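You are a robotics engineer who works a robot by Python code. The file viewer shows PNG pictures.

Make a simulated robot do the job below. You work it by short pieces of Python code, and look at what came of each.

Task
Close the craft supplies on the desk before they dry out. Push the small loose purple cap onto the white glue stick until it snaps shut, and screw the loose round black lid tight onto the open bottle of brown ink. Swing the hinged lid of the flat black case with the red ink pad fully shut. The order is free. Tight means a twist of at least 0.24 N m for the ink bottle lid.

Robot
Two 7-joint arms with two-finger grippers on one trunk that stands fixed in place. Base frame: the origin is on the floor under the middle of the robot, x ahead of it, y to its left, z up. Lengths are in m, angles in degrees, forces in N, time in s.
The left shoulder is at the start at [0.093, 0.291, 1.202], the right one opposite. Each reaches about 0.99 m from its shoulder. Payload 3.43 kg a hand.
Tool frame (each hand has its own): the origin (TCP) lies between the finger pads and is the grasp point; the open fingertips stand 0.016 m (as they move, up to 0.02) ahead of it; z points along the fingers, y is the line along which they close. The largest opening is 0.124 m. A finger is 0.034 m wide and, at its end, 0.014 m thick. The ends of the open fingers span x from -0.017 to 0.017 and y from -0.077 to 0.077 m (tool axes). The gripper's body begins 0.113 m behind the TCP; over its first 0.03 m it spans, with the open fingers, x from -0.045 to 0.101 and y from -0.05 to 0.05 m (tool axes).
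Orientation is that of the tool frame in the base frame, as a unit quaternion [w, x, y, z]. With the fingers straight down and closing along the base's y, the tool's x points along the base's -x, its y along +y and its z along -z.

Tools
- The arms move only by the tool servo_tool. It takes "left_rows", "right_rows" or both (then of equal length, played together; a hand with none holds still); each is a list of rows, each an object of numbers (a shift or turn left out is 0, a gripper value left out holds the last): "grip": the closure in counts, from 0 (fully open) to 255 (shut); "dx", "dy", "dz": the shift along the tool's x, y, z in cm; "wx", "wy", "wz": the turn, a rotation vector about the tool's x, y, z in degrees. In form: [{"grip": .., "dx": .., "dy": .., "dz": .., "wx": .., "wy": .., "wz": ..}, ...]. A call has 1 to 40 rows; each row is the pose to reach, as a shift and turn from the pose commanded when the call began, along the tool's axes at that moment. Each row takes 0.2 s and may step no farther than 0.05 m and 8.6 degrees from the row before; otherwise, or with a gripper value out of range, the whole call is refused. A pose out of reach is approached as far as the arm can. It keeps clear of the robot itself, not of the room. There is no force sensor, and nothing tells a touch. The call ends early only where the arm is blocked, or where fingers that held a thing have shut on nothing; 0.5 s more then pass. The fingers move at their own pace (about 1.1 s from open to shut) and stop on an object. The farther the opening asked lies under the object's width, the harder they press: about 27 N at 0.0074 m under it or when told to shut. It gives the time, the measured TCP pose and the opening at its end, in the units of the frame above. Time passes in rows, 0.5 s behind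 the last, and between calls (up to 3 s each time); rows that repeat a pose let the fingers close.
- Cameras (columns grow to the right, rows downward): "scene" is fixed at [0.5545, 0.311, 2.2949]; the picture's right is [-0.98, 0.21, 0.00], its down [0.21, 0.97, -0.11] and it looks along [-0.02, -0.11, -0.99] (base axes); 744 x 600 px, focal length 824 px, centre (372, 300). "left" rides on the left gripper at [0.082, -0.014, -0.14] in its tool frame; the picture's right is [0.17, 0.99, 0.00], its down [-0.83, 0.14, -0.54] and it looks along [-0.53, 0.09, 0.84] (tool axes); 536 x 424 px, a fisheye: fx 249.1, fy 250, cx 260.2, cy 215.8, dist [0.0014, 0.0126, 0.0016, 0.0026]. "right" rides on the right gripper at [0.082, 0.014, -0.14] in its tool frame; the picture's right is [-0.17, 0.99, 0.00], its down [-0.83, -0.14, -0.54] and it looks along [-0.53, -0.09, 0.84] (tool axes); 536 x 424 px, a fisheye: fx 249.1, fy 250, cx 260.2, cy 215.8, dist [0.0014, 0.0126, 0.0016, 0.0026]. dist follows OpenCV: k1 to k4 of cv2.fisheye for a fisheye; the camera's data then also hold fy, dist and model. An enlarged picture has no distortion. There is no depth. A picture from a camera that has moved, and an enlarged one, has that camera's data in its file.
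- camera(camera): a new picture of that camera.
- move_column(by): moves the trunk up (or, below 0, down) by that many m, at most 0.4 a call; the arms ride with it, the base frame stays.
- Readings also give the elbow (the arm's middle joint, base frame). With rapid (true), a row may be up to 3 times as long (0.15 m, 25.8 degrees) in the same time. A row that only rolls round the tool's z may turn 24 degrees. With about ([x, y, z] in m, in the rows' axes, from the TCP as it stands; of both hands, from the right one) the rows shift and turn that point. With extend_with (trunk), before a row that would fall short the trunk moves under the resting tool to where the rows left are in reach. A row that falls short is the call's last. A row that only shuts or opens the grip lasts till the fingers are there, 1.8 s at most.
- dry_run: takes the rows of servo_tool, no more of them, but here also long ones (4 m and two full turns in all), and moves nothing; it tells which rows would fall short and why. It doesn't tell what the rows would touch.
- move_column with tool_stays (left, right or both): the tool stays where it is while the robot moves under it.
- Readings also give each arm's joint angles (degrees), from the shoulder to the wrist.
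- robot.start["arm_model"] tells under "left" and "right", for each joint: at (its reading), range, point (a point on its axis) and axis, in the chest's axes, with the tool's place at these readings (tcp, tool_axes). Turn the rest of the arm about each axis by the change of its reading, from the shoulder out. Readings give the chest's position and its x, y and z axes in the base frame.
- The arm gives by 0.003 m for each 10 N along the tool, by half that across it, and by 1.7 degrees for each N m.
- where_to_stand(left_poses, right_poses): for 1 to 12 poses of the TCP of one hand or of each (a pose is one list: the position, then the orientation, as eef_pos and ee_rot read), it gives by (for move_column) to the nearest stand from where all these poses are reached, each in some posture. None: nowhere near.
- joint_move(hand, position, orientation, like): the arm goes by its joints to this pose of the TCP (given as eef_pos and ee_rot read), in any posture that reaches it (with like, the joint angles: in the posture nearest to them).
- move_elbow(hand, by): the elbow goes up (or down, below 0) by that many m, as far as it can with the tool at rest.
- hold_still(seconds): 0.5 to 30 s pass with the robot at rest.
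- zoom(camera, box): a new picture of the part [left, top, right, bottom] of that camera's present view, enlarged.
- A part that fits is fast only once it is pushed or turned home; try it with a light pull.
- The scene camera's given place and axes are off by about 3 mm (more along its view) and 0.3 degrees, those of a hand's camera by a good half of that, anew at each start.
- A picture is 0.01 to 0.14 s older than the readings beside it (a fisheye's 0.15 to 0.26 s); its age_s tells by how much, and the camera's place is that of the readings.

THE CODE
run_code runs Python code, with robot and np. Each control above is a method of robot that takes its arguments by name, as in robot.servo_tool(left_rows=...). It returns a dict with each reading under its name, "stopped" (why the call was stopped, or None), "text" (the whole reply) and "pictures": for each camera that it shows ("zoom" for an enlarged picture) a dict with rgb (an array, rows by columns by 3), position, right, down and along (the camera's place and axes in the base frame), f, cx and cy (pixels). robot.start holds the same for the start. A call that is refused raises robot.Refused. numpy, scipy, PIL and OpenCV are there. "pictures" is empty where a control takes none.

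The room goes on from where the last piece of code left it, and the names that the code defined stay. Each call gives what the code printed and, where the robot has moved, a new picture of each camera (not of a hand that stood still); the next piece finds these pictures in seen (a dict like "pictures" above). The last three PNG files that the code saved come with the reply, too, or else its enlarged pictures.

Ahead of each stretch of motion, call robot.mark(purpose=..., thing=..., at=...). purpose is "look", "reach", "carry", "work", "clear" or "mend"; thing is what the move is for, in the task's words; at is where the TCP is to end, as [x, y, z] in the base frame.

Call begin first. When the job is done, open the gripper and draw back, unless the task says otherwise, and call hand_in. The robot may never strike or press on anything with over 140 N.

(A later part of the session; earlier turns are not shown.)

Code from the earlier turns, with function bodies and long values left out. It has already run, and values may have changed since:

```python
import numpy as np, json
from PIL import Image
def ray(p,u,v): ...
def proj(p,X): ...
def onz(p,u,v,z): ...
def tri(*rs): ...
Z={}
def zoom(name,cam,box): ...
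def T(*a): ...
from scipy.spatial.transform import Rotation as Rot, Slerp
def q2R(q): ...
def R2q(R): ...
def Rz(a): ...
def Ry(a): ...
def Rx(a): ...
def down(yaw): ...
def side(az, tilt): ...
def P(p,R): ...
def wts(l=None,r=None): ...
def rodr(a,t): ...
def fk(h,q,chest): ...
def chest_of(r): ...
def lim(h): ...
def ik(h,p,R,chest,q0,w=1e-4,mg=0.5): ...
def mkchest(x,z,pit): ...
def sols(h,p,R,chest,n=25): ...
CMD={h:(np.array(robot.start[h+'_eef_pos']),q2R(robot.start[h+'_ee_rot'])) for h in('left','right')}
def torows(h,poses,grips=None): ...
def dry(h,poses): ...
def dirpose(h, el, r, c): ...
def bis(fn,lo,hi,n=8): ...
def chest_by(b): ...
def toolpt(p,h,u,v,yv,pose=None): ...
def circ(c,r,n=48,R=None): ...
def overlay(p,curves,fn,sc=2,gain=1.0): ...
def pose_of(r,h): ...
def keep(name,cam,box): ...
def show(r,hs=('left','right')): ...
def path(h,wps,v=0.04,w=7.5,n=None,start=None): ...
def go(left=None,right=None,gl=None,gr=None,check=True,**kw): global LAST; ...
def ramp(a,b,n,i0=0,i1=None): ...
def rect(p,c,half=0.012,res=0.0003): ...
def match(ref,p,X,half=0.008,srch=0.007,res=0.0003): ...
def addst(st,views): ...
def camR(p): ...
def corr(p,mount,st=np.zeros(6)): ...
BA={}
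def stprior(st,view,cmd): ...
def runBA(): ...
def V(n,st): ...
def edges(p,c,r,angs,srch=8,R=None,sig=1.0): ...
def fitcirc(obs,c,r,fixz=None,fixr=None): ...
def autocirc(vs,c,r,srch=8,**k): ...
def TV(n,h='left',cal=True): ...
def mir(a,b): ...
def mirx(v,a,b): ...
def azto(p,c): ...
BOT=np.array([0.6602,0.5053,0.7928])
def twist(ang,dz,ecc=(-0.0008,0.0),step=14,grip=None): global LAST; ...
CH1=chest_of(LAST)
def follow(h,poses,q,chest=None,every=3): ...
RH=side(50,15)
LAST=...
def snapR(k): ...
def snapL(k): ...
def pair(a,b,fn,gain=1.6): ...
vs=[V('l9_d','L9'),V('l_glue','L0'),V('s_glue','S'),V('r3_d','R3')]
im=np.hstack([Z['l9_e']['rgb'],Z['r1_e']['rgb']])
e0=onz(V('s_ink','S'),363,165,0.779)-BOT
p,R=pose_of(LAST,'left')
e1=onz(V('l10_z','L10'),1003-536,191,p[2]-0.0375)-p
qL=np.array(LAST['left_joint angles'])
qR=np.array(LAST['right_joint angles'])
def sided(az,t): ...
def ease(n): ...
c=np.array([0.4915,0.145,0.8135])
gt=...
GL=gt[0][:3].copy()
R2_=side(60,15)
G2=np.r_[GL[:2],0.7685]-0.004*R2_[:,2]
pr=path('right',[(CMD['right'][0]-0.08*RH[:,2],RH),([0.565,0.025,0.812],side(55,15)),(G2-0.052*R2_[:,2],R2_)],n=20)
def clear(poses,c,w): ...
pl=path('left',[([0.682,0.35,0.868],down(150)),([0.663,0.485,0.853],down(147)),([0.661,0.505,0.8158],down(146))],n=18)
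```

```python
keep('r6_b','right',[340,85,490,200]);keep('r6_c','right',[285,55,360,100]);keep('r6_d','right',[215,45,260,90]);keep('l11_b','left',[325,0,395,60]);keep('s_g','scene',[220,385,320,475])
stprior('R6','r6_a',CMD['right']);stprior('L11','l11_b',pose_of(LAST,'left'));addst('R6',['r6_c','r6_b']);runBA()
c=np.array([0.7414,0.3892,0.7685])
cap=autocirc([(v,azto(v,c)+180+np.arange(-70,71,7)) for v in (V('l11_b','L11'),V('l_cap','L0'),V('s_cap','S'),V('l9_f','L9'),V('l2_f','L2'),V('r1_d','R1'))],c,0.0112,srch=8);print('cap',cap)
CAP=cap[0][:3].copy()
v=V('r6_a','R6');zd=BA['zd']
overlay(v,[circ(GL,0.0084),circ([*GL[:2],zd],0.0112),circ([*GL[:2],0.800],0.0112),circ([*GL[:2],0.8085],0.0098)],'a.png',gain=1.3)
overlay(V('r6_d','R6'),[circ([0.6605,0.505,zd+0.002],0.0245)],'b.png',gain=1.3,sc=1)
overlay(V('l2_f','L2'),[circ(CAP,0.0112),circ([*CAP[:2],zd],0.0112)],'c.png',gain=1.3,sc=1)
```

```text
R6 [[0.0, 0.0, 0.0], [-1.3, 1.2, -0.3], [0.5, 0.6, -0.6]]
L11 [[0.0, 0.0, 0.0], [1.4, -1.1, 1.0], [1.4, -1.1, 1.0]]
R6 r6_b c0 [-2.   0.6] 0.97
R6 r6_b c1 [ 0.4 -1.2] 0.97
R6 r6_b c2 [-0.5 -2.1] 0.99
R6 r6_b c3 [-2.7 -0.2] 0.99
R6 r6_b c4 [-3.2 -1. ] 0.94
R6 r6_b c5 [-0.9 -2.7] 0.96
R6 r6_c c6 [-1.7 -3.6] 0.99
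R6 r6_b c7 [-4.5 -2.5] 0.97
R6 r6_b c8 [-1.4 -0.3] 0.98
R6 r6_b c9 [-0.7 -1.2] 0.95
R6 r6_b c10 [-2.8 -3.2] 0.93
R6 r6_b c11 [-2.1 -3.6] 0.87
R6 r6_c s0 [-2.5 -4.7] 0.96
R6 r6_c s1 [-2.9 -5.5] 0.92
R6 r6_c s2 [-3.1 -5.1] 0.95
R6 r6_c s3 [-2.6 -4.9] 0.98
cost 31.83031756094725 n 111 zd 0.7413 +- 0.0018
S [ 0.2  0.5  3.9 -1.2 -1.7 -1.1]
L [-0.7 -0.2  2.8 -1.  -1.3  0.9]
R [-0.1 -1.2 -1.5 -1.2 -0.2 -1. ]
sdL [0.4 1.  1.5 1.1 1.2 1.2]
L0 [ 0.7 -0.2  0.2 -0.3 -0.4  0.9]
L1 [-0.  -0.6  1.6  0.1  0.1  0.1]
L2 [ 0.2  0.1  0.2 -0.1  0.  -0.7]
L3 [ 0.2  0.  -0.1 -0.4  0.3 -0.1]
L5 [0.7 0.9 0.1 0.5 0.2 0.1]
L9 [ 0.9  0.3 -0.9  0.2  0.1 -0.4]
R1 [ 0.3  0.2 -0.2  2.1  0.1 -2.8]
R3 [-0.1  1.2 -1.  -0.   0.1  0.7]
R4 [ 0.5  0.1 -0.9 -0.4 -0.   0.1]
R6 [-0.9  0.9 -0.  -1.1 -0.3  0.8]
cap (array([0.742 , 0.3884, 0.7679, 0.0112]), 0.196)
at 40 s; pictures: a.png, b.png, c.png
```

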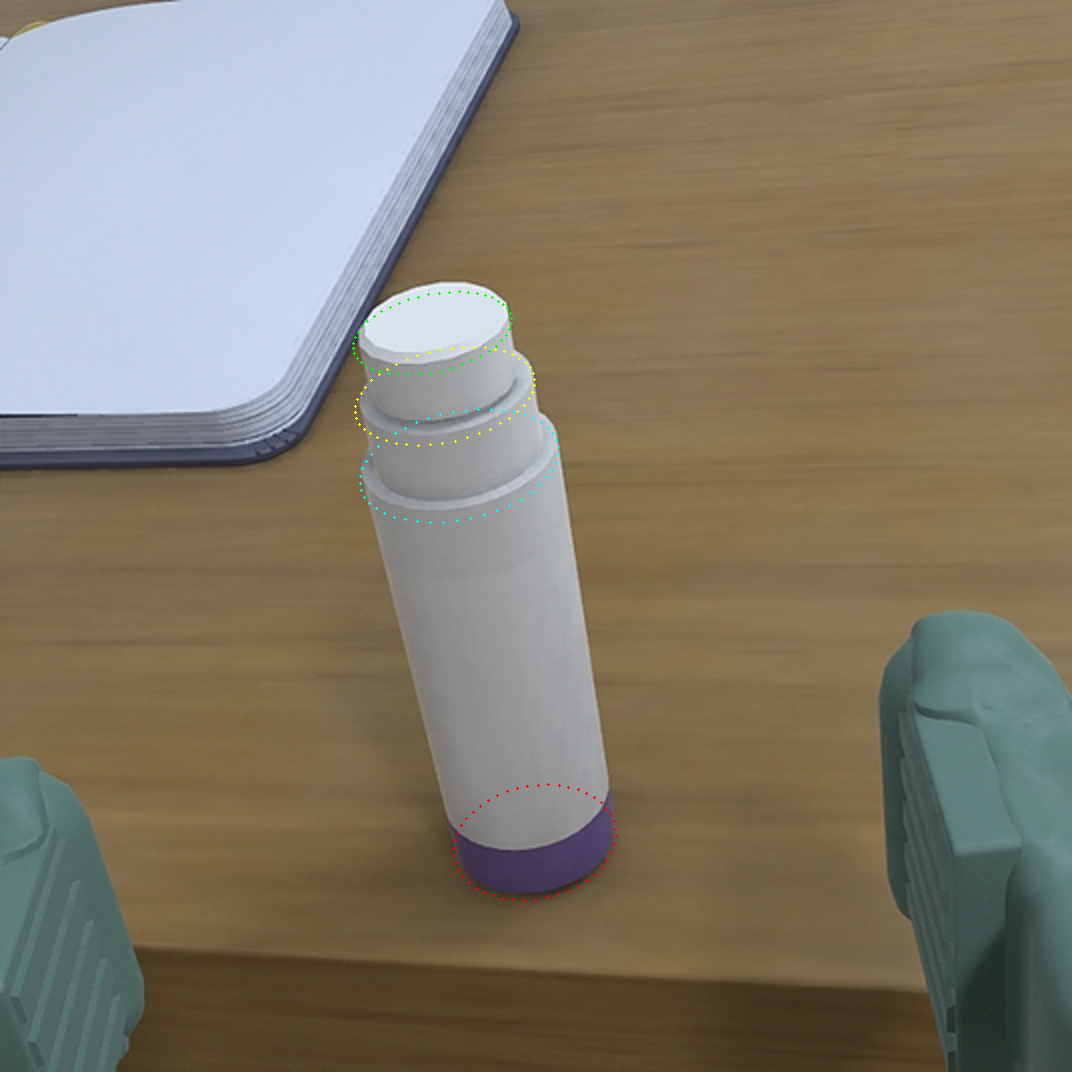

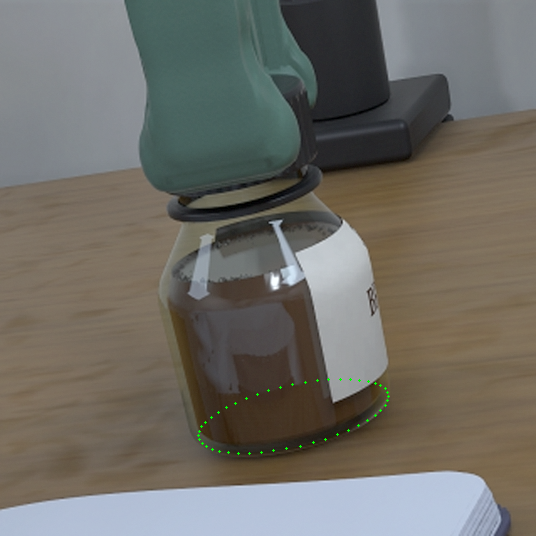

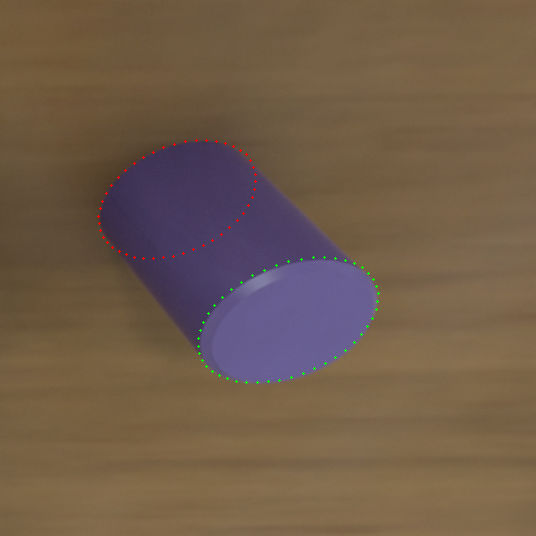

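```python
RCAP=sided(-110,70)
GC=np.array([CAP[0],CAP[1],0.7588+0.001])-0.011*RCAP[:,2]
p0,R0_=CMD['left']
robot.mark(purpose='clear',thing='bottle of brown ink',at=[0.661,0.505,0.85])
r=go(left=[CMD['left']],gl=128)
robot.mark(purpose='reach',thing='small purple cap',at=[float(a) for a in GC])
pl=path('left',[([0.663,0.503,0.850],down(152)),([0.715,0.445,0.852],sided(-155,79)),(GC-0.042*RCAP[:,2],RCAP)],v=0.02,w=7.4)
print(len(pl),[np.round(p,3).tolist() for p,R in pl])
r=go(left=pl)
keep('l12_a','left',[205,120,335,250]);keep('l12_b','left',[0,100,260,360]);keep('r7_a','right',[270,40,330,100]);keep('r7_b','right',[215,45,260,90])
stprior('L12','l12_a',CMD['left'])
overlay(V('l12_a','L12'),[circ(CAP,0.0112),circ([*CAP[:2],zd],0.0112)],'a.png',gain=1.3)
pair('r7_a','r7_b','b.png',1.2)
```

```text
t 40.8 stopped None
left [0.6618 0.504  0.816 ] err mm [ 0.8 -1.   0.2] deg(tool) [-0.29 -0.15  0.08] w 0.062 [159.2, 45.0, -132.4, 76.9, -74.7, 24.6, -96.5] elb [0.3858, 0.5472, 1.1866]
chest [0.1074, -0.0013, 1.0767] 39.7
18 [[0.661, 0.505, 0.822], [0.662, 0.504, 0.841], [0.664, 0.502, 0.85], [0.668, 0.498, 0.851], [0.674, 0.491, 0.851], [0.683, 0.481, 0.852], [0.692, 0.471, 0.852], [0.701, 0.461, 0.852], [0.709, 0.451, 0.852], [0.716, 0.443, 0.852], [0.723, 0.436, 0.849], [0.728, 0.429, 0.844], [0.734, 0.423, 0.837], [0.739, 0.416, 0.828], [0.744, 0.411, 0.819], [0.747, 0.407, 0.813], [0.748, 0.406, 0.81], [0.748, 0.405, 0.81]]
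NOT RUN: left hand would fall short: row 10, 11, 12, 13, 14, 15, 16, 17, 18 (row 10: joint 3, 5 at its end (1 is at the shoulder); short by 0.006 m and 4.0 degrees; another posture of the arm reaches the last pose; with extend_with the robot looks for a place from which the rows are in reach)
L12 [[0.0, 0.0, 0.0], [1.3, -1.0, 1.0], [-0.2, -0.2, 1.1]]
at 41 s; pictures: scene, left, a.png, b.png
```

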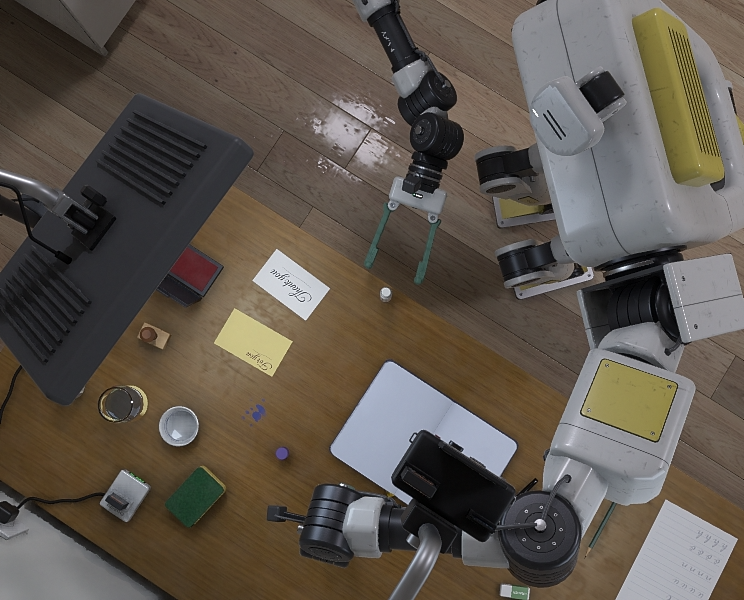

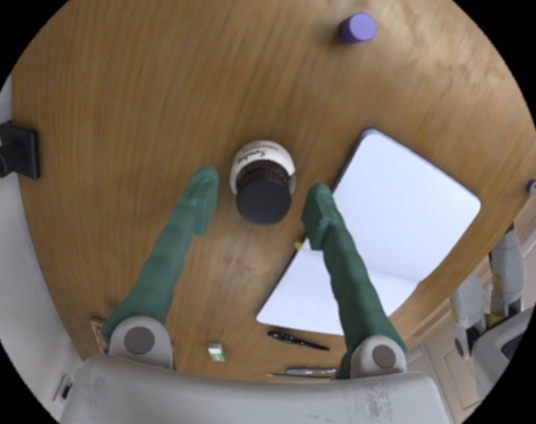

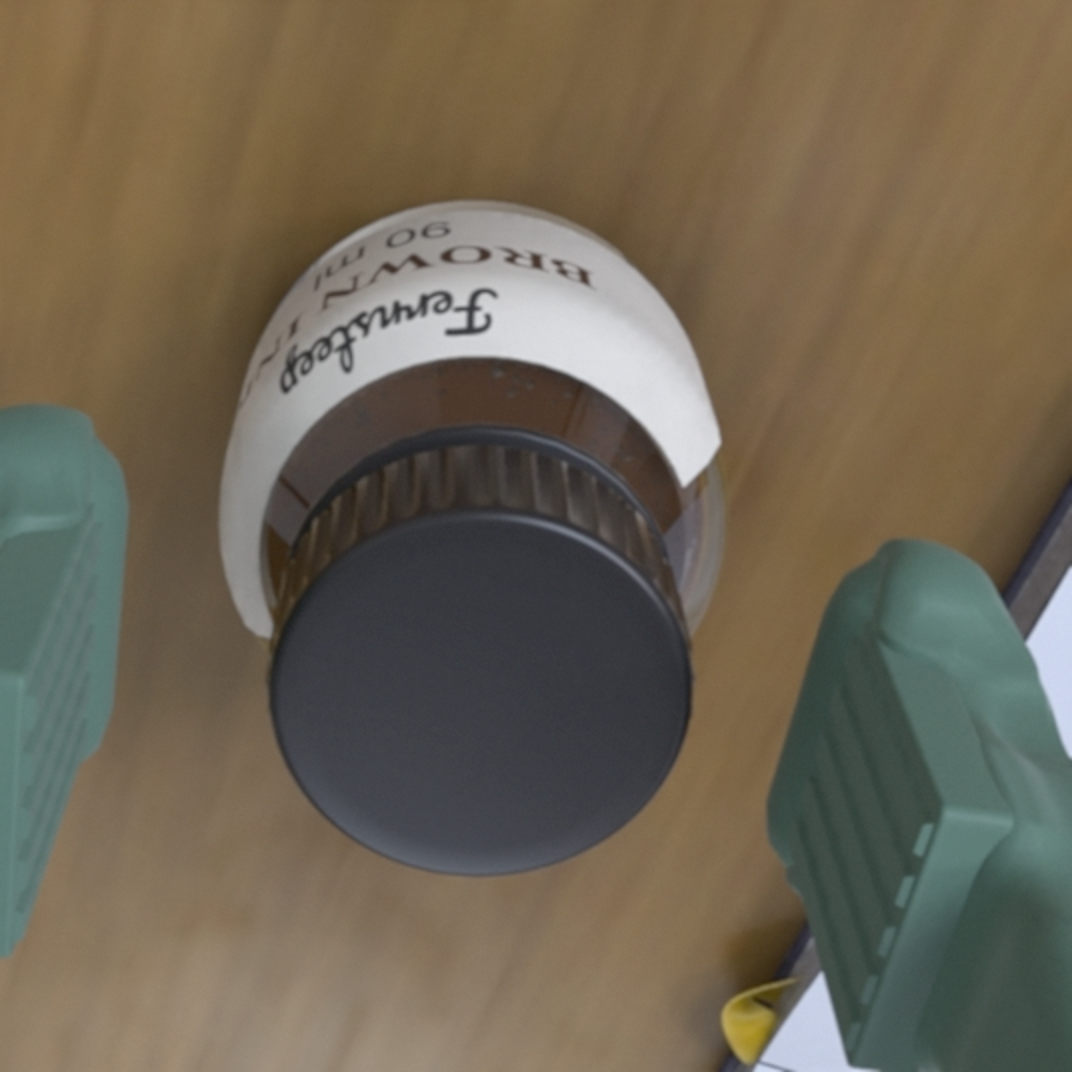

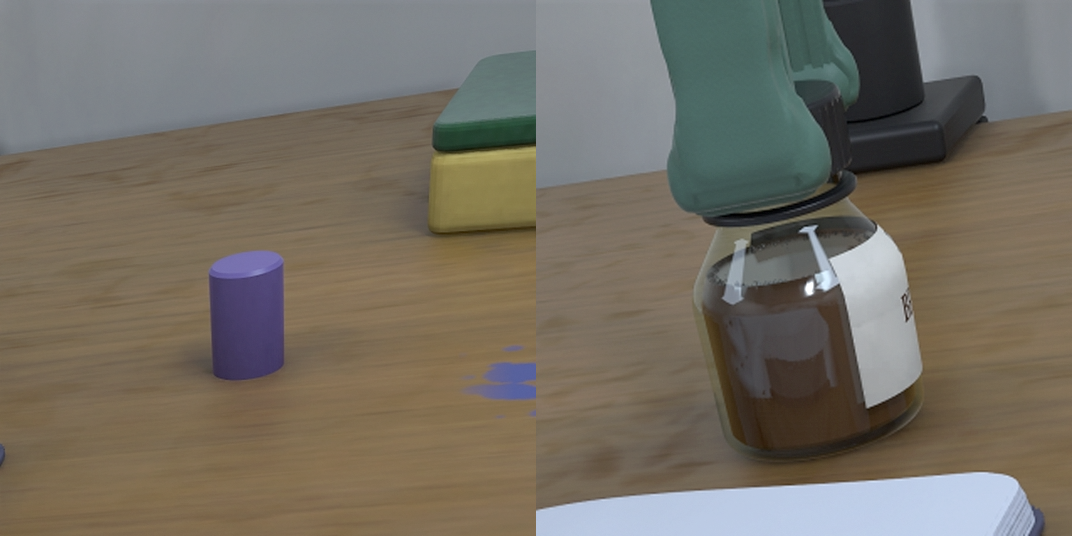

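```python
qL=np.array(LAST['left_joint angles'])
for t in (75,70):
  for az in (-95,-85,-75,-65):
    RC_=sided(az,t);GC=np.array([CAP[0],CAP[1],0.7598])-0.011*RC_[:,2];GG=np.array([GL[0],GL[1],0.8185])-0.011*RC_[:,2]
    ps=[(np.array([0.663,0.503,0.850]),down(152)),(np.array([0.705,0.455,0.848]),down(230)),(GC-0.042*RC_[:,2],RC_),(GC,RC_),(GC+[-0.03,-0.03,0.06],RC_),(GG+[0.1,0.1,0.045],RC_),(GG+[0,0,0.035],RC_),(GG-[0,0,0.01],RC_)]
    q=qL;out=[]
    for p,R in ps:
        q,e=ik('left',p,R,CH1,q,mg=2);out.append(round(e,3))
    print(t,az,out,dry('left',ps))
```

```text
75 -95 [np.float64(0.0), np.float64(0.0), np.float64(0.0), np.float64(0.0), np.float64(0.0), np.float64(0.0), np.float64(0.0), np.float64(0.0)] every row is in reach
75 -85 [np.float64(0.0), np.float64(0.0), np.float64(0.0), np.float64(0.0), np.float64(0.0), np.float64(0.0), np.float64(0.0), np.float64(0.0)] every row is in reach
75 -75 [np.float64(0.0), np.float64(0.0), np.float64(0.0), np.float64(0.0), np.float64(0.0), np.float64(0.0), np.float64(0.0), np.float64(0.0)] every row is in reach
75 -65 [np.float64(0.0), np.float64(0.0), np.float64(0.0), np.float64(0.0), np.float64(0.0), np.float64(0.0), np.float64(0.0), np.float64(0.0)] every row is in reach
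70 -95 [np.float64(0.0), np.float64(0.0), np.float64(0.0), np.float64(0.0), np.float64(0.0), np.float64(0.0), np.float64(0.0), np.float64(0.0)] every row is in reach
70 -85 [np.float64(0.0), np.float64(0.0), np.float64(0.0), np.float64(0.0), np.float64(0.0), np.float64(0.0), np.float64(0.0), np.float64(0.0)] every row is in reach
70 -75 [np.float64(0.0), np.float64(0.0), np.float64(0.0), np.float64(0.0), np.float64(0.0), np.float64(0.0), np.float64(0.0), np.float64(0.0)] every row is in reach
70 -65 [np.float64(0.0), np.float64(0.0), np.float64(0.0), np.float64(0.0), np.float64(0.0), np.float64(0.0), np.float64(0.0), np.float64(0.0)] every row is in reach
at 41 s; pictures: scene
```

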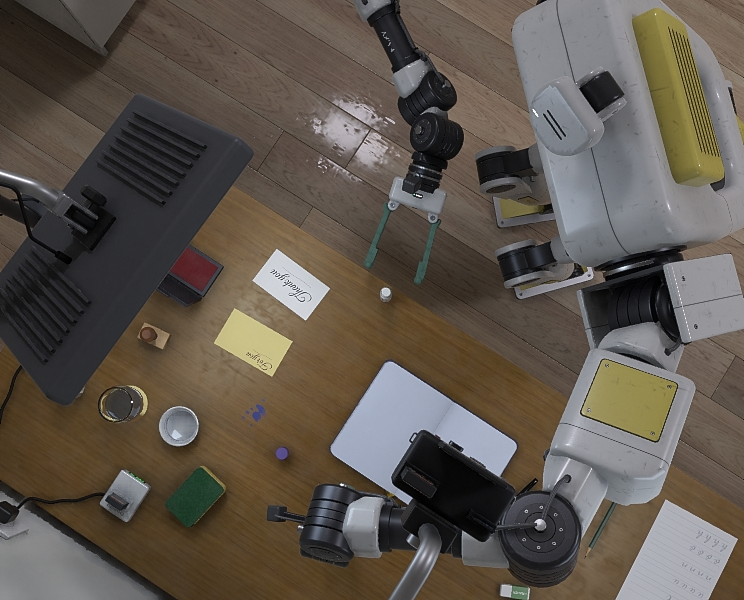

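```python
RCAP=sided(-88,73);GC=np.array([CAP[0],CAP[1],0.7595])-0.011*RCAP[:,2]
robot.mark(purpose='reach',thing='small purple cap',at=[float(a) for a in GC])
pl=path('left',[([0.663,0.503,0.850],down(153)),([0.707,0.455,0.848],down(226)),(GC-0.042*RCAP[:,2],RCAP)],v=0.02,w=7.6)
print(len(pl))
r=go(left=pl)
keep('l12_a','left',[205,120,335,250]);keep('l12_b','left',[180,200,400,380]);keep('r7_a','right',[270,30,340,100]);keep('r7_b','right',[215,45,260,90])
stprior('L12','l12_a',CMD['left'])
overlay(V('l12_a','L12'),[circ(CAP,0.0112),circ([*CAP[:2],zd],0.0112)],'a.png',gain=1.3)
pair('r7_a','r7_b','b.png',1.2)
```

```text
20
t 45.2 stopped None
left [0.7409 0.404  0.8115] err mm [-0.6  0.1  1.3] deg(tool) [-0.04  0.25 -0.04] w 0.062 [146.9, 34.1, -121.3, 53.5, -73.9, 39.7, 23.2] elb [0.4491, 0.482, 1.1416]
chest [0.1072, 0.001, 1.0729] 39.8
L12 [[0.0, 0.0, 0.0], [0.6, -0.3, 2.8], [1.3, 0.1, 1.0]]
at 45 s; pictures: scene, left, a.png, b.png
```

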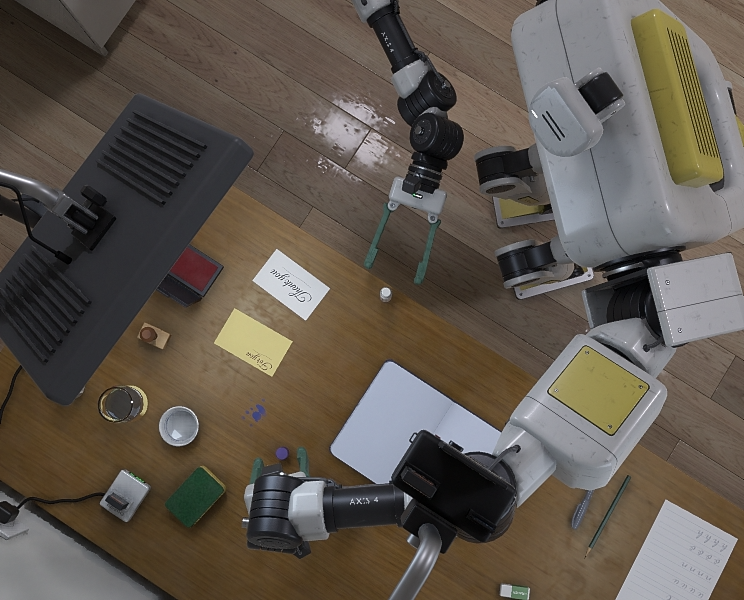

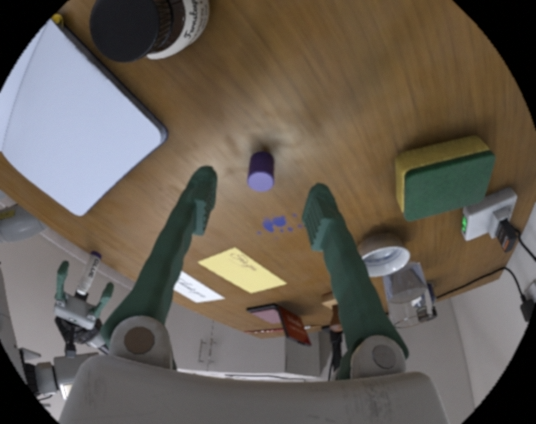

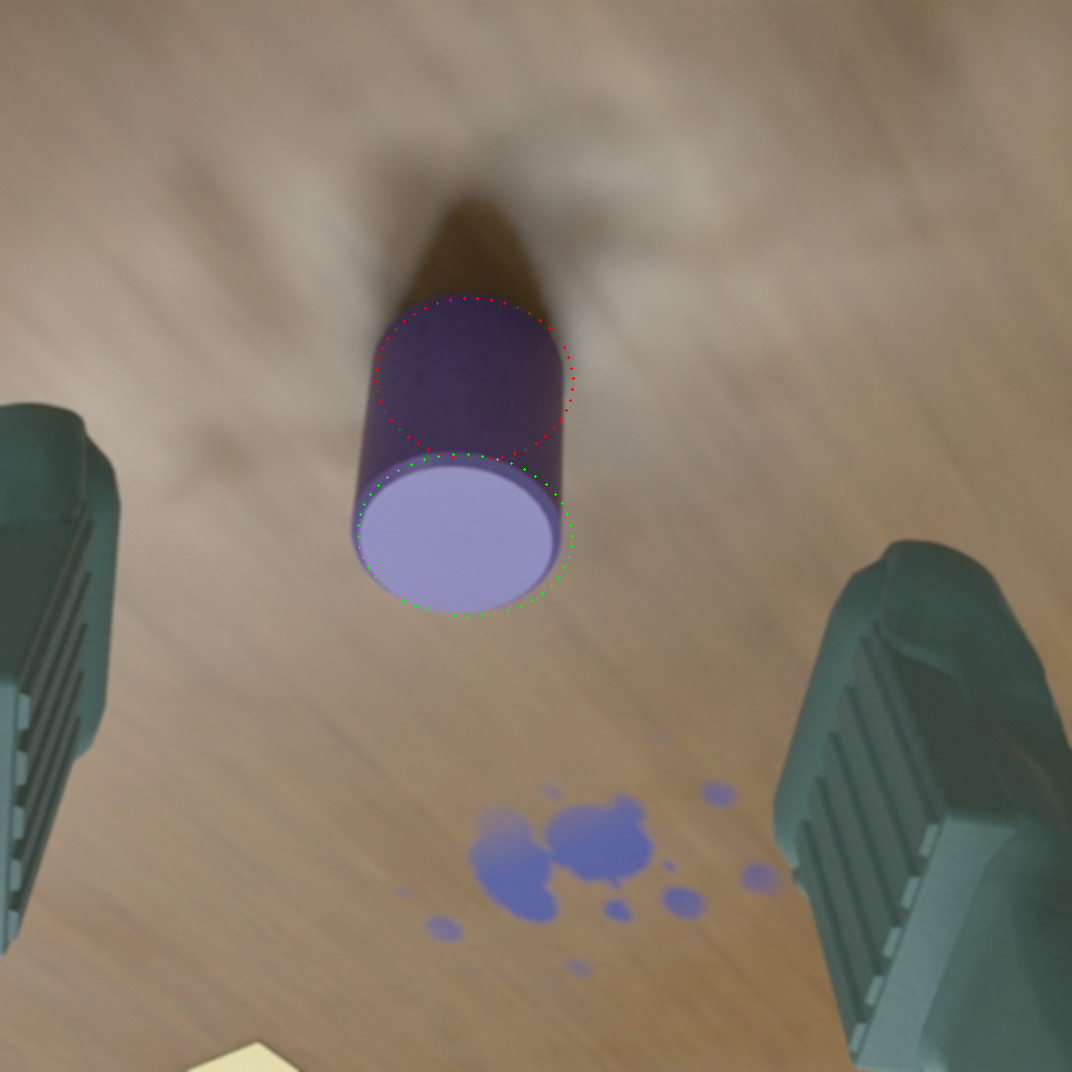

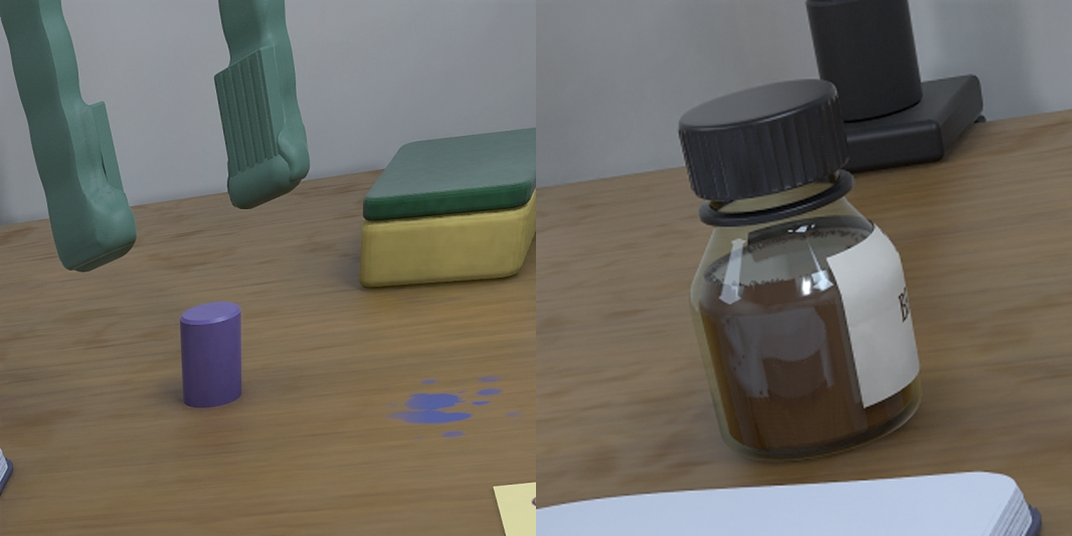

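```python
addst('L12',['l12_a','l12_b']);runBA()
g,hh=TV('l1_g'),TV('l1_h');a,b=mirx(g,(470,543),(460,905))[0],mirx(hh,(467,512),(347,830))[0];print('left pads',a,b);yL=(a[1]+b[1])/2
g,hh=TV('r3_f','right'),TV('r3_g','right');a,b=mirx(g,(449,530),(578,838))[0],mirx(hh,(303,540),(303,853))[0];print('right pads',a,b);yR=(a[1]+b[1])/2
def CV(n,h):  # camera placed at the commanded tool pose
    t=TV(n,h);p,R=CMD[h];q=dict(t);q['position']=p+R@(t['position']-[0,yL if h=='left' else yR,0])
    for k in('right','down','along'): q[k]=R@t[k]
    return q
def tool_of(n,st,h):
    v=V(n,st);t=TV(n,h);R=camR(v)@camR(t).T;return v['position']-R@(t['position']-[0,yL if h=='left' else yR,0]),R
v=V('l12_a','L12');cp=autocirc([(v,np.arange(0,360,8))],CAP+[0,0,0.0008],0.0102,srch=5,fixz=0.7687);print('cap',cp)
pt,Rt=tool_of('l12_a','L12','left');print('left actual-cmd',pt-CMD['left'][0],Rot.from_matrix(CMD['left'][1].T@Rt).as_rotvec(degrees=True))
print('contact in tool',Rt.T@(np.r_[cp[0][:2],0.7588]-pt))
keep('r7_c','right',[195,90,335,230]);keep('r7_d','right',[340,85,490,200]);keep('r7_e','right',[285,55,360,100]);stprior('R7','r7_c',CMD['right']);addst('R7',['r7_e','r7_d']);runBA()
v=V('r7_c','R7');zd=BA['zd']
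sb=autocirc([(v,azto(v,GL)+np.arange(-75,76,6))],[*GL[:2],zd],0.011,srch=7,fixz=zd+0.0003,fixr=0.011);print('stick base',sb)
st_=autocirc([(v,azto(v,GL)+180+np.arange(-75,76,6))],GL+[0,0,0.001],0.008,srch=7,fixz=0.8163);print('stick top',st_)
pt,Rt=tool_of('r7_c','R7','right');print('right actual-cmd',pt-CMD['right'][0],Rot.from_matrix(CMD['right'][1].T@Rt).as_rotvec(degrees=True))
print('stick in tool',Rt.T@(np.r_[(sb[0][:2]+st_[0][:2])/2,0.7685]-pt));show(LAST)
```

```text
L12 l12_b c3 [2.6 6.6] 0.95
L12 l12_b c4 [2.2 5.9] 0.93
L12 l12_b c5 [2.3 6.1] 0.97
L12 l12_b c6 [1.5 5.2] 0.97
L12 l12_b c7 [1.7 5.4] 0.95
L12 l12_a s0 [1.4 5. ] 0.98
L12 l12_a s1 [0.8 4.8] 0.9
L12 l12_a s2 [1.3 4.9] 0.98
L12 l12_a s3 [1.3 4.9] 0.99
cost 38.87625681743482 n 120 zd 0.7417 +- 0.0014
S [ 0.5  0.9  3.9 -0.8 -1.9 -2.2]
L [-0.1 -0.2  2.6 -1.1 -2.1 -0.4]
R [-0.3 -1.3 -1.9 -1.3 -0.4 -2.1]
sdL [0.4 0.9 1.2 0.9 1.1 1.1]
L0 [ 0.6 -0.3  0.1 -0.1 -0.5  0.8]
L1 [-0.  -0.6  1.7  0.1  0.   0.3]
L12 [ 1.1 -0.   1.4  0.3  0.5 -0.6]
L2 [ 0.3  0.1  0.3 -0.1 -0.1 -0.6]
L3 [ 0.1 -0.1 -0.3 -0.4  0.5 -0.1]
L5 [0.6 0.8 0.  0.5 0.3 0. ]
L9 [ 0.5  0.5 -0.7  0.   0.5 -0.1]
R1 [ 0.4  0.3 -0.2  2.1  0.1 -2.7]
R3 [-0.2  1.2 -1.  -0.   0.1  0.7]
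R4 [ 0.4  0.2 -0.9 -0.3  0.   0.2]
R6 [-0.9  0.8 -0.1 -1.2 -0.3  0.8]
left pads [ 0.0123 -0.0354 -0.0218] [ 0.0123  0.036  -0.0218]
right pads [ 0.0121 -0.0447 -0.0197] [ 0.0122  0.0435 -0.0195]
cap (array([0.7418, 0.3886, 0.7687, 0.0101]), 0.006)
left actual-cmd [-0.0001  0.0004 -0.0002] [-0.0228  0.2898  0.1496]
contact in tool [-0.0004 -0.0001  0.0535]
R7 [[0.0, 0.0, 0.0], [-1.3, 1.3, -0.2], [0.2, 0.5, -0.7]]
R7 r7_d c0 [-1.9  1.6] 0.97
R7 r7_d c1 [ 0.4 -0.1] 0.97
R7 r7_d c2 [-0.6 -0.9] 1.0
R7 r7_d c3 [-2.5  0.9] 0.99
R7 r7_d c4 [-3.   0.3] 0.95
R7 r7_d c5 [-0.9 -1.4] 0.96
R7 r7_e c6 [-1.7 -2.2] 0.99
R7 r7_d c7 [-4.3 -1.1] 0.97
R7 r7_d c8 [-1.2  0.8] 0.98
R7 r7_d c9 [-0.7 -0. ] 0.96
R7 r7_d c10 [-2.6 -1.9] 0.94
R7 r7_d c11 [-2.  -2.2] 0.86
R7 r7_e s0 [-2.6 -3.2] 0.97
R7 r7_e s1 [-3. -4.] 0.93
R7 r7_e s2 [-3.1 -3.6] 0.95
R7 r7_e s3 [-2.7 -3.5] 0.99
cost 43.63788887892176 n 136 zd 0.7417 +- 0.0014
S [ 0.5  0.9  4.5 -0.9 -1.8 -1.8]
L [-0.1 -0.2  2.6 -1.1 -2.2 -0.2]
R [-0.5 -1.3 -1.7 -1.6  0.5 -2.2]
sdL [0.4 0.9 1.2 0.9 1.1 1.1]
L0 [ 0.6 -0.3  0.1 -0.  -0.4  0.8]
L1 [-0.1 -0.6  1.7  0.2  0.1  0.3]
L12 [ 1.1 -0.   1.4  0.3  0.6 -0.6]
L2 [ 0.2  0.1  0.4 -0.1 -0.  -0.6]
L3 [ 0.1 -0.1 -0.3 -0.4  0.5 -0.1]
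L5 [0.6 0.8 0.  0.5 0.3 0. ]
L9 [ 0.5  0.5 -0.8  0.1  0.5 -0.1]
R1 [ 0.4  0.4 -0.2  2.7  0.1 -2.6]
R3 [-0.1  1.3 -0.9  0.1  0.1  0.8]
R4 [ 0.5  0.3 -0.9 -0.3  0.   0.2]
R6 [-0.8  0.9 -0.1 -0.7 -0.2  0.9]
R7 [-0.6  0.1 -0.3 -0.7 -0.2 -0.2]
stick base (array([0.4942, 0.1461, 0.742 , 0.011 ]), 0.008)
stick top (array([0.495 , 0.1478, 0.8163, 0.0074]), 0.024)
right actual-cmd [-0.0011 -0.0004  0.0002] [-0.2156 -0.1215  0.1056]
stick in tool [0.0006 0.0004 0.0583]
t 45.2 stopped None
left [0.7409 0.404  0.8115] err mm [-0.6  0.1  1.3] deg(tool) [-0.04  0.25 -0.04] w 0.062 [146.9, 34.1, -121.3, 53.5, -73.9, 39.7, 23.2] elb [0.4491, 0.482, 1.1416]
right [0.4655 0.0993 0.7833] err mm [-1.5  0.5  0.3] deg(tool) [-0.03 -0.1   0.  ] w 0.0799 [98.9, 28.1, -110.0, 131.6, 30.0, -43.1, -136.1] elb [0.4203, -0.445, 0.8711]
chest [0.1072, 0.001, 1.0729] 39.8
at 45 s; pictures: 501_zoom.png, 502_zoom.png, 503_zoom.png
```

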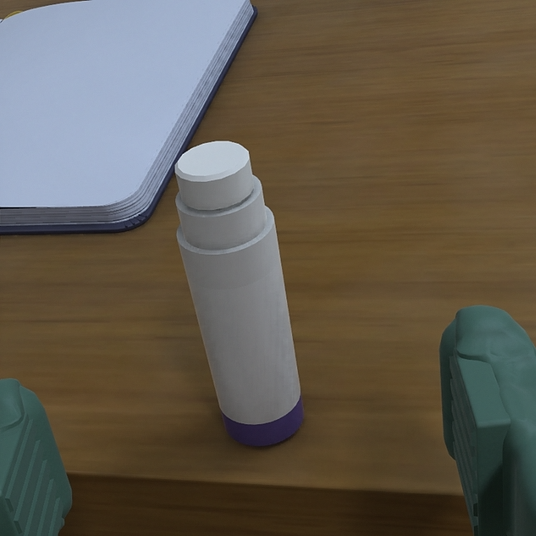

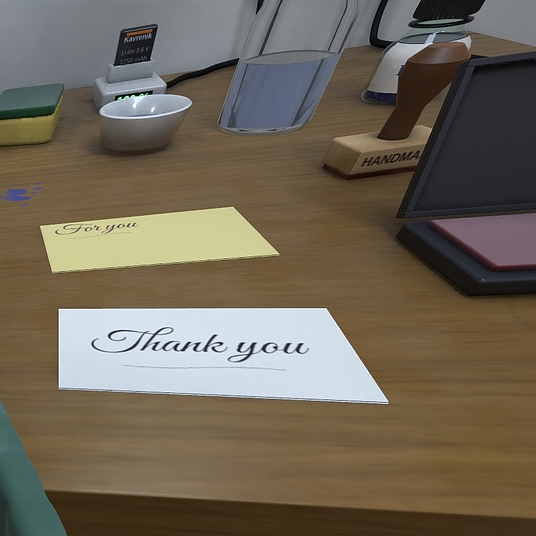

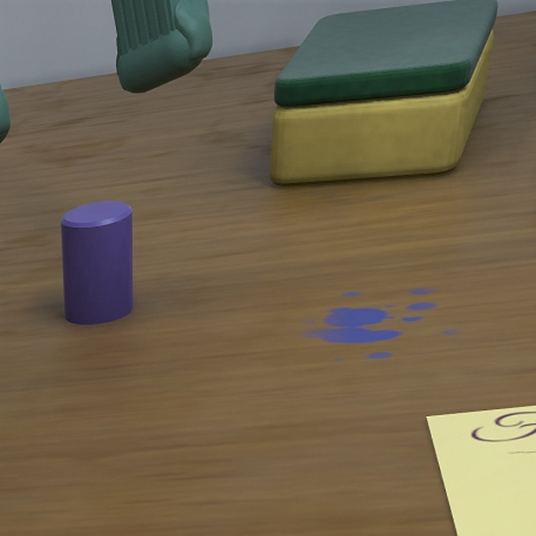

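```python
GC=CMD['left'][0]+RCAP@[-0.0003,-0.0001,0.0422];G2=CMD['right'][0]+R2_@[0.0006,0.0005,0.0545]
robot.mark(purpose='reach',thing='small purple cap and white glue stick',at=[float(a) for a in GC])
pl=path('left',[(GC,RCAP)],n=8);pr=path('right',[(G2,R2_)],n=8)
r=go(left=pl+[pl[-1]]*2,right=pr+[pr[-1]]*2,gl=ramp(128,178,8,2,8)+[200,240],gr=ramp(90,178,8,2,8)+[200,240])
keep('l13_a','left',[215,145,315,245]);keep('r8_a','right',[195,115,335,255]);keep('r8_b','right',[275,45,325,95])
stprior('L13','l13_a',CMD['left']);stprior('R8','r8_a',CMD['right'])
```

```text
t 48.8 stopped None
left [0.7407 0.3909 0.7706] err mm [-1.1 -0.4  0.7] deg(tool) [ 0.22 -0.    0.  ] w 0.0218 [142.2, 34.4, -118.7, 54.9, -70.5, 36.5, 25.7] elb [0.4493, 0.485, 1.1173]
right [0.4939 0.1438 0.7688] err mm [ 0.1 -0.4 -0.7] deg(tool) [-0.42 -0.01  0.08] w 0.0194 [100.0, 21.5, -108.6, 122.3, 26.1, -41.8, -129.5] elb [0.4387, -0.403, 0.8698]
chest [0.1077, 0.0001, 1.0765] 39.8
L13 [[0.0, 0.0, 0.0], [-0.2, 1.0, 1.4], [0.4, 1.4, 0.6]]
R8 [[0.0, 0.0, 0.0], [0.9, 1.4, -0.3], [1.6, 1.5, 0.3]]
at 49 s; pictures: scene, right, left, 506_zoom.png, 507_zoom.png, 508_zoom.png
```

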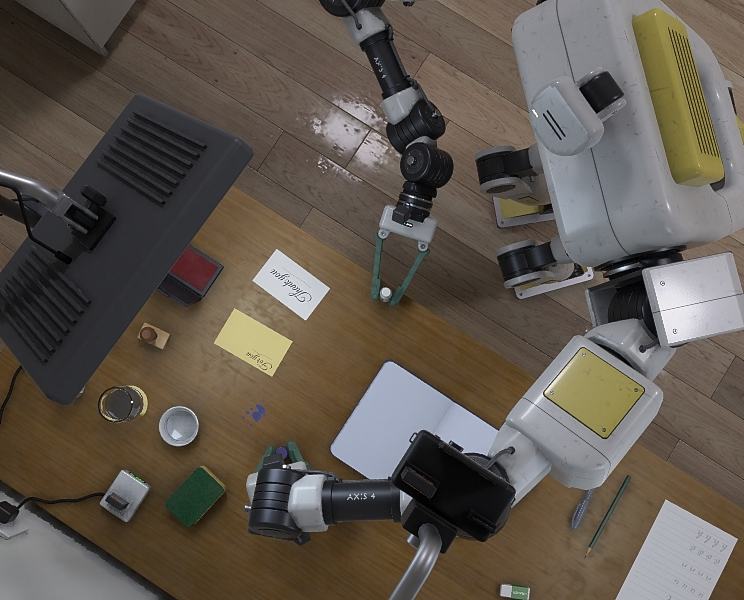

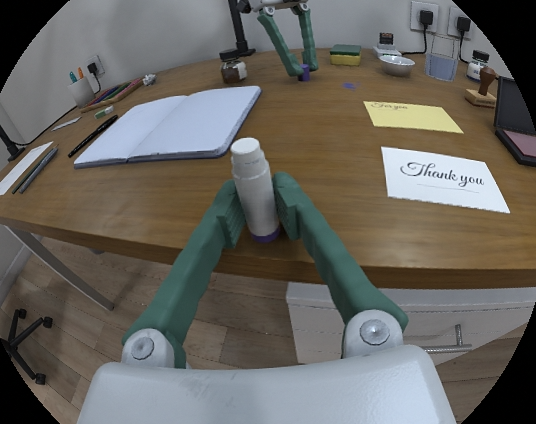

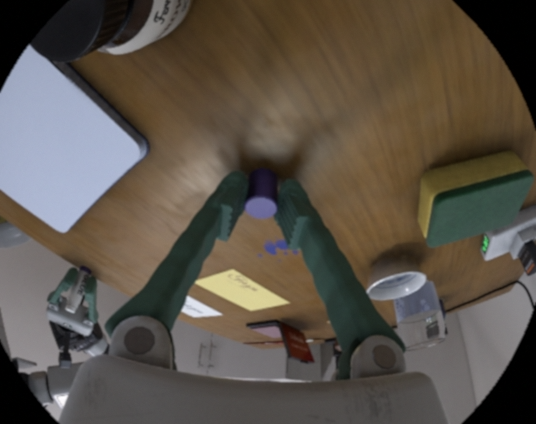

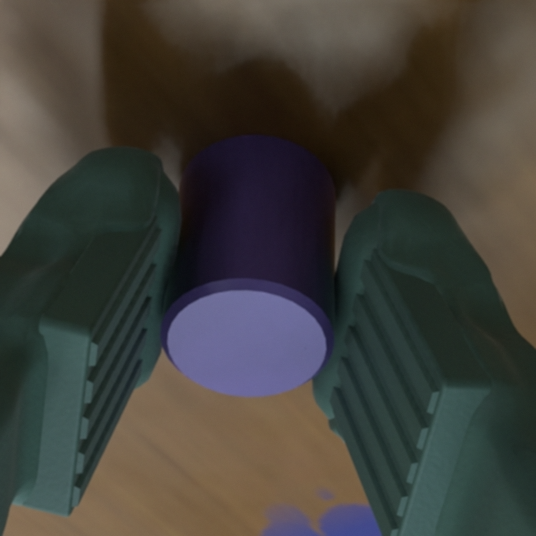

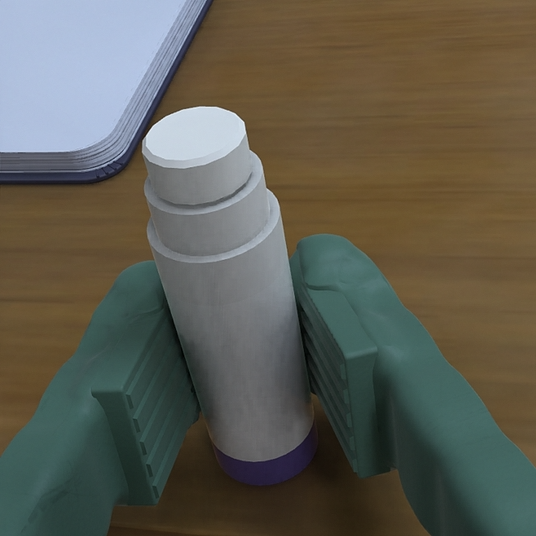

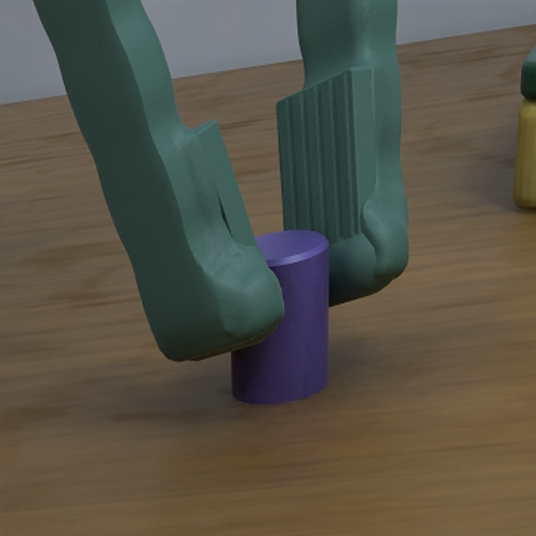

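```python
ST=np.array([0.4946,0.1468]);CAPXY=np.array([0.7418,0.3886])
HOV=GC+np.r_[ST-CAPXY,0.0846]
robot.mark(purpose='carry',thing='small purple cap onto the white glue stick',at=[float(HOV[0]),float(HOV[1]),float(HOV[2]-0.026)])
pl=path('left',[(GC+[-0.012,-0.012,0.035],RCAP),((GC+HOV)/2+[0,0,0.046],RCAP),(HOV,RCAP)],v=0.033,n=16)
r=go(left=pl)
def snapG(k):
    keep(f'lg{k}','left',[210,115,330,235]);keep(f'rg{k}','right',[175,50,315,190]);keep(f'rh{k}','right',[195,115,335,255]);keep(f'ri{k}','right',[335,65,520,230])
    stprior(f'L2{k}',f'lg{k}',pose_of(LAST,'left'));stprior(f'R2{k}',f'rg{k}',pose_of(LAST,'right'))
snapG(0);pair('lg0','rg0','a.png',1.3)
```

```text
t 52.3 stopped None
left [0.4944 0.1486 0.8549] err mm [-0.2 -0.9  0.4] deg(tool) [ 0.04  0.01 -0.05] w 0.0218 [150.2, 40.2, -96.3, 127.3, -68.5, 16.3, 93.9] elb [0.4175, 0.515, 1.173]
chest [0.107, -0.0003, 1.0771] 39.7
L20 [[0.0, 0.0, 0.0], [1.2, 0.9, 1.2], [1.2, 0.9, 1.2]]
R20 [[0.0, 0.0, 0.0], [1.2, 1.4, -0.4], [1.2, 1.4, -0.4]]
at 52 s; pictures: scene, left, a.png
```

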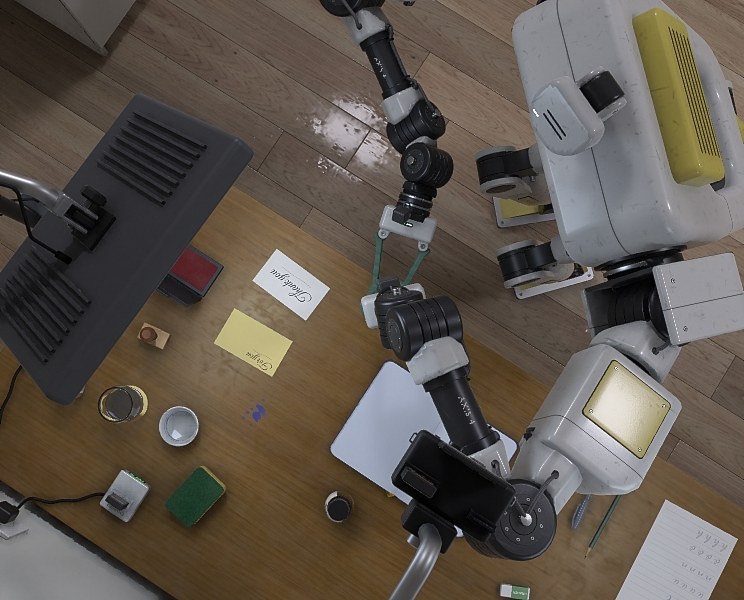

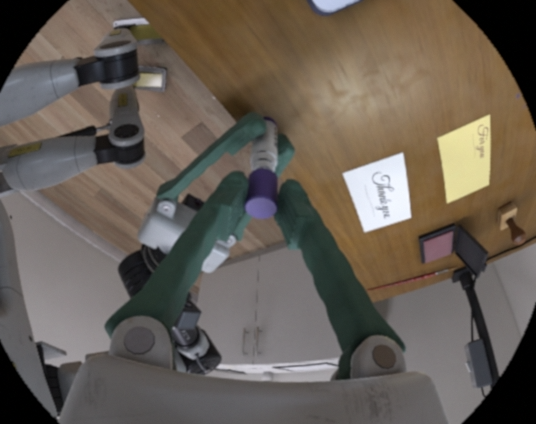

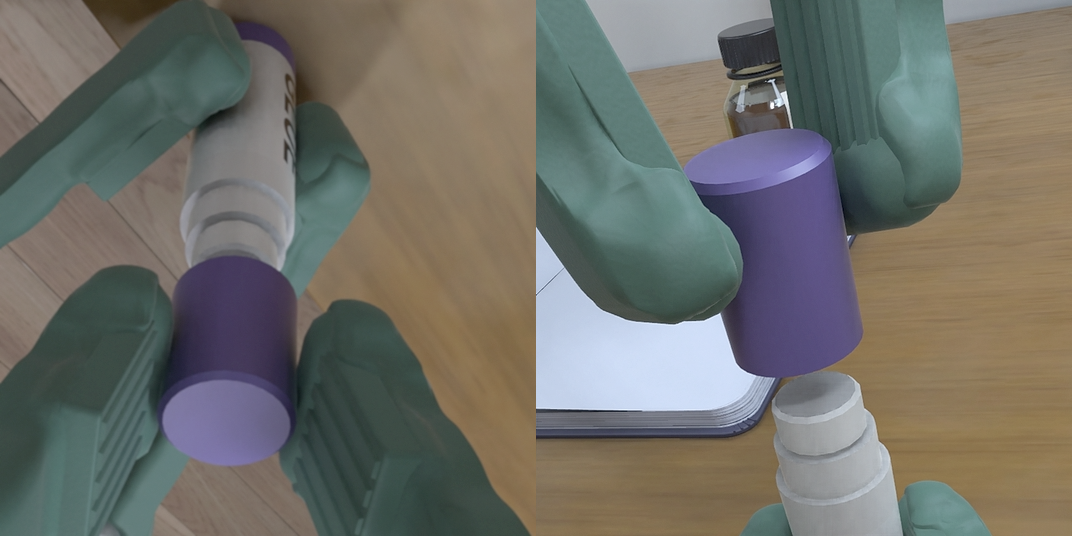

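```python
keep('li0','left',[330,100,505,250]);addst('L20',['li0']);addst('R20',['ri0']);runBA()
def near(v,c,h=70): return azto(v,c)+np.arange(-h,h+1,5)
def measG(k,cz):
    vl,vr,vh=V(f'lg{k}',f'L2{k}'),V(f'rg{k}',f'R2{k}'),V(f'rh{k}',f'R2{k}')
    def two(c,r,va=vl,vb=vr,ha=65,hb=65,srch=9,fa=0,fb=0):
        obs=[]
        for v,h,fl in((va,ha,fa),(vb,hb,fb)):
            x,e=autocirc([(v,near(v,c,h)+fl)],c,r,srch=srch,fixz=c[2],fixr=r);obs.append((v,edges(v,x[:3],r,near(v,c,h)+fl,3)))
        return fitcirc(obs,c,r,fixr=r)
    cb=two(np.r_[ST,cz],0.0111);ct=two(np.r_[ST,cz+0.027],0.0101,fa=180,fb=180,hb=55);sh=two(np.r_[ST,0.8005],0.011,srch=5)
    print('cap bottom',cb,'\ncap top',ct,'\nshoulder',sh)
    overlay(vl,[circ(x[0][:3],x[0][3]) for x in(cb,ct,sh)]+[circ([*sh[0][:2],0.742],0.011)],'a.png',gain=1.2)
    overlay(vr,[circ(x[0][:3],x[0][3]) for x in(cb,ct,sh)]+[circ(sh[0][:3]+[0,0,0.0155],0.0078)],'b.png',gain=1.2)
    print('base',autocirc([(vh,near(vh,GL))],[*ST,0.742],0.011,srch=9,fixz=0.742,fixr=0.011))
    return cb[0],ct[0],sh[0]
cb,ct,sh=measG(0,0.8263)
```

```text
L20 li0 c0 [2.1 3.5] 0.97
L20 li0 c2 [1.7 3.1] 0.99
L20 li0 c3 [2.1 3.5] 0.98
L20 li0 c4 [1.4 3.3] 0.95
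L20 li0 c5 [1.3 2.8] 0.98
L20 li0 c6 [1.  2.9] 0.99
L20 li0 c7 [1.2 3.5] 0.97
L20 li0 c8 [1.9 3.6] 0.9
L20 li0 c9 [1.7 3.2] 0.93
L20 li0 c10 [1.2 3.2] 0.94
L20 li0 c11 [1.1 3. ] 0.96
R20 ri0 c1 [-1. -0.] 0.98
R20 ri0 c2 [-2.3 -1.3] 0.99
R20 ri0 c3 [-4.1  1.1] 0.99
R20 ri0 c4 [-5.4 -0.3] 0.95
R20 ri0 c5 [-3.3 -2.3] 0.96
R20 ri0 c6 [-4.3 -3.4] 0.96
R20 ri0 c7 [-6.5 -1.5] 0.95
R20 ri0 c8 [-2.9  0.9] 0.98
R20 ri0 c9 [-2.3 -0.1] 0.91
R20 ri0 c10 [-4.9 -2.4] 0.86
cost 50.51980640975637 n 157 zd 0.7421 +- 0.0014
S [ 0.6  0.8  3.7 -0.8 -1.9 -2. ]
L [-0.3  0.2  2.1 -0.5 -1.6  0.1]
R [-0.3 -1.4 -2.3 -1.3 -0.  -2.2]
sdL [0.3 0.9 1.1 0.8 1.  1. ]
L0 [ 0.6 -0.4  0.  -0.3 -0.6  0.9]
L1 [-0.  -0.7  1.6  0.1  0.   0.3]
L12 [ 1.1 -0.1  1.4 -0.   0.8 -0.6]
L2 [ 0.3  0.   0.2 -0.1 -0.  -0.6]
L20 [ 0.7  0.8  1.1  0.8 -0.6 -0. ]
L3 [ 0.2 -0.1 -0.4 -0.2  0.5 -0.1]
L5 [0.6 0.8 0.  0.5 0.3 0. ]
L9 [ 0.4  0.4 -0.9  0.1  0.5 -0.1]
R1 [ 0.4  0.5 -0.2  2.3  0.1 -2.8]
R20 [ 0.7  0.5 -0.2  0.6 -0.1  0.3]
R3 [-0.1  1.4 -1.   0.   0.1  0.7]
R4 [ 0.5  0.4 -0.9 -0.2  0.   0.2]
R6 [-0.8  1.  -0.  -1.1 -0.2  0.8]
R7 [-0.7  0.2 -0.3 -1.1 -0.2 -0.3]
cap bottom (array([0.4942, 0.1472, 0.8271, 0.0111]), 0.132) 
cap top (array([0.4948, 0.1454, 0.8534, 0.0101]), 0.149) 
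shoulder (array([0.4948, 0.1473, 0.8003, 0.011 ]), 0.1)
base (array([0.4943, 0.146 , 0.742 , 0.011 ]), 0.006)
at 52 s; pictures: a.png, b.png
```

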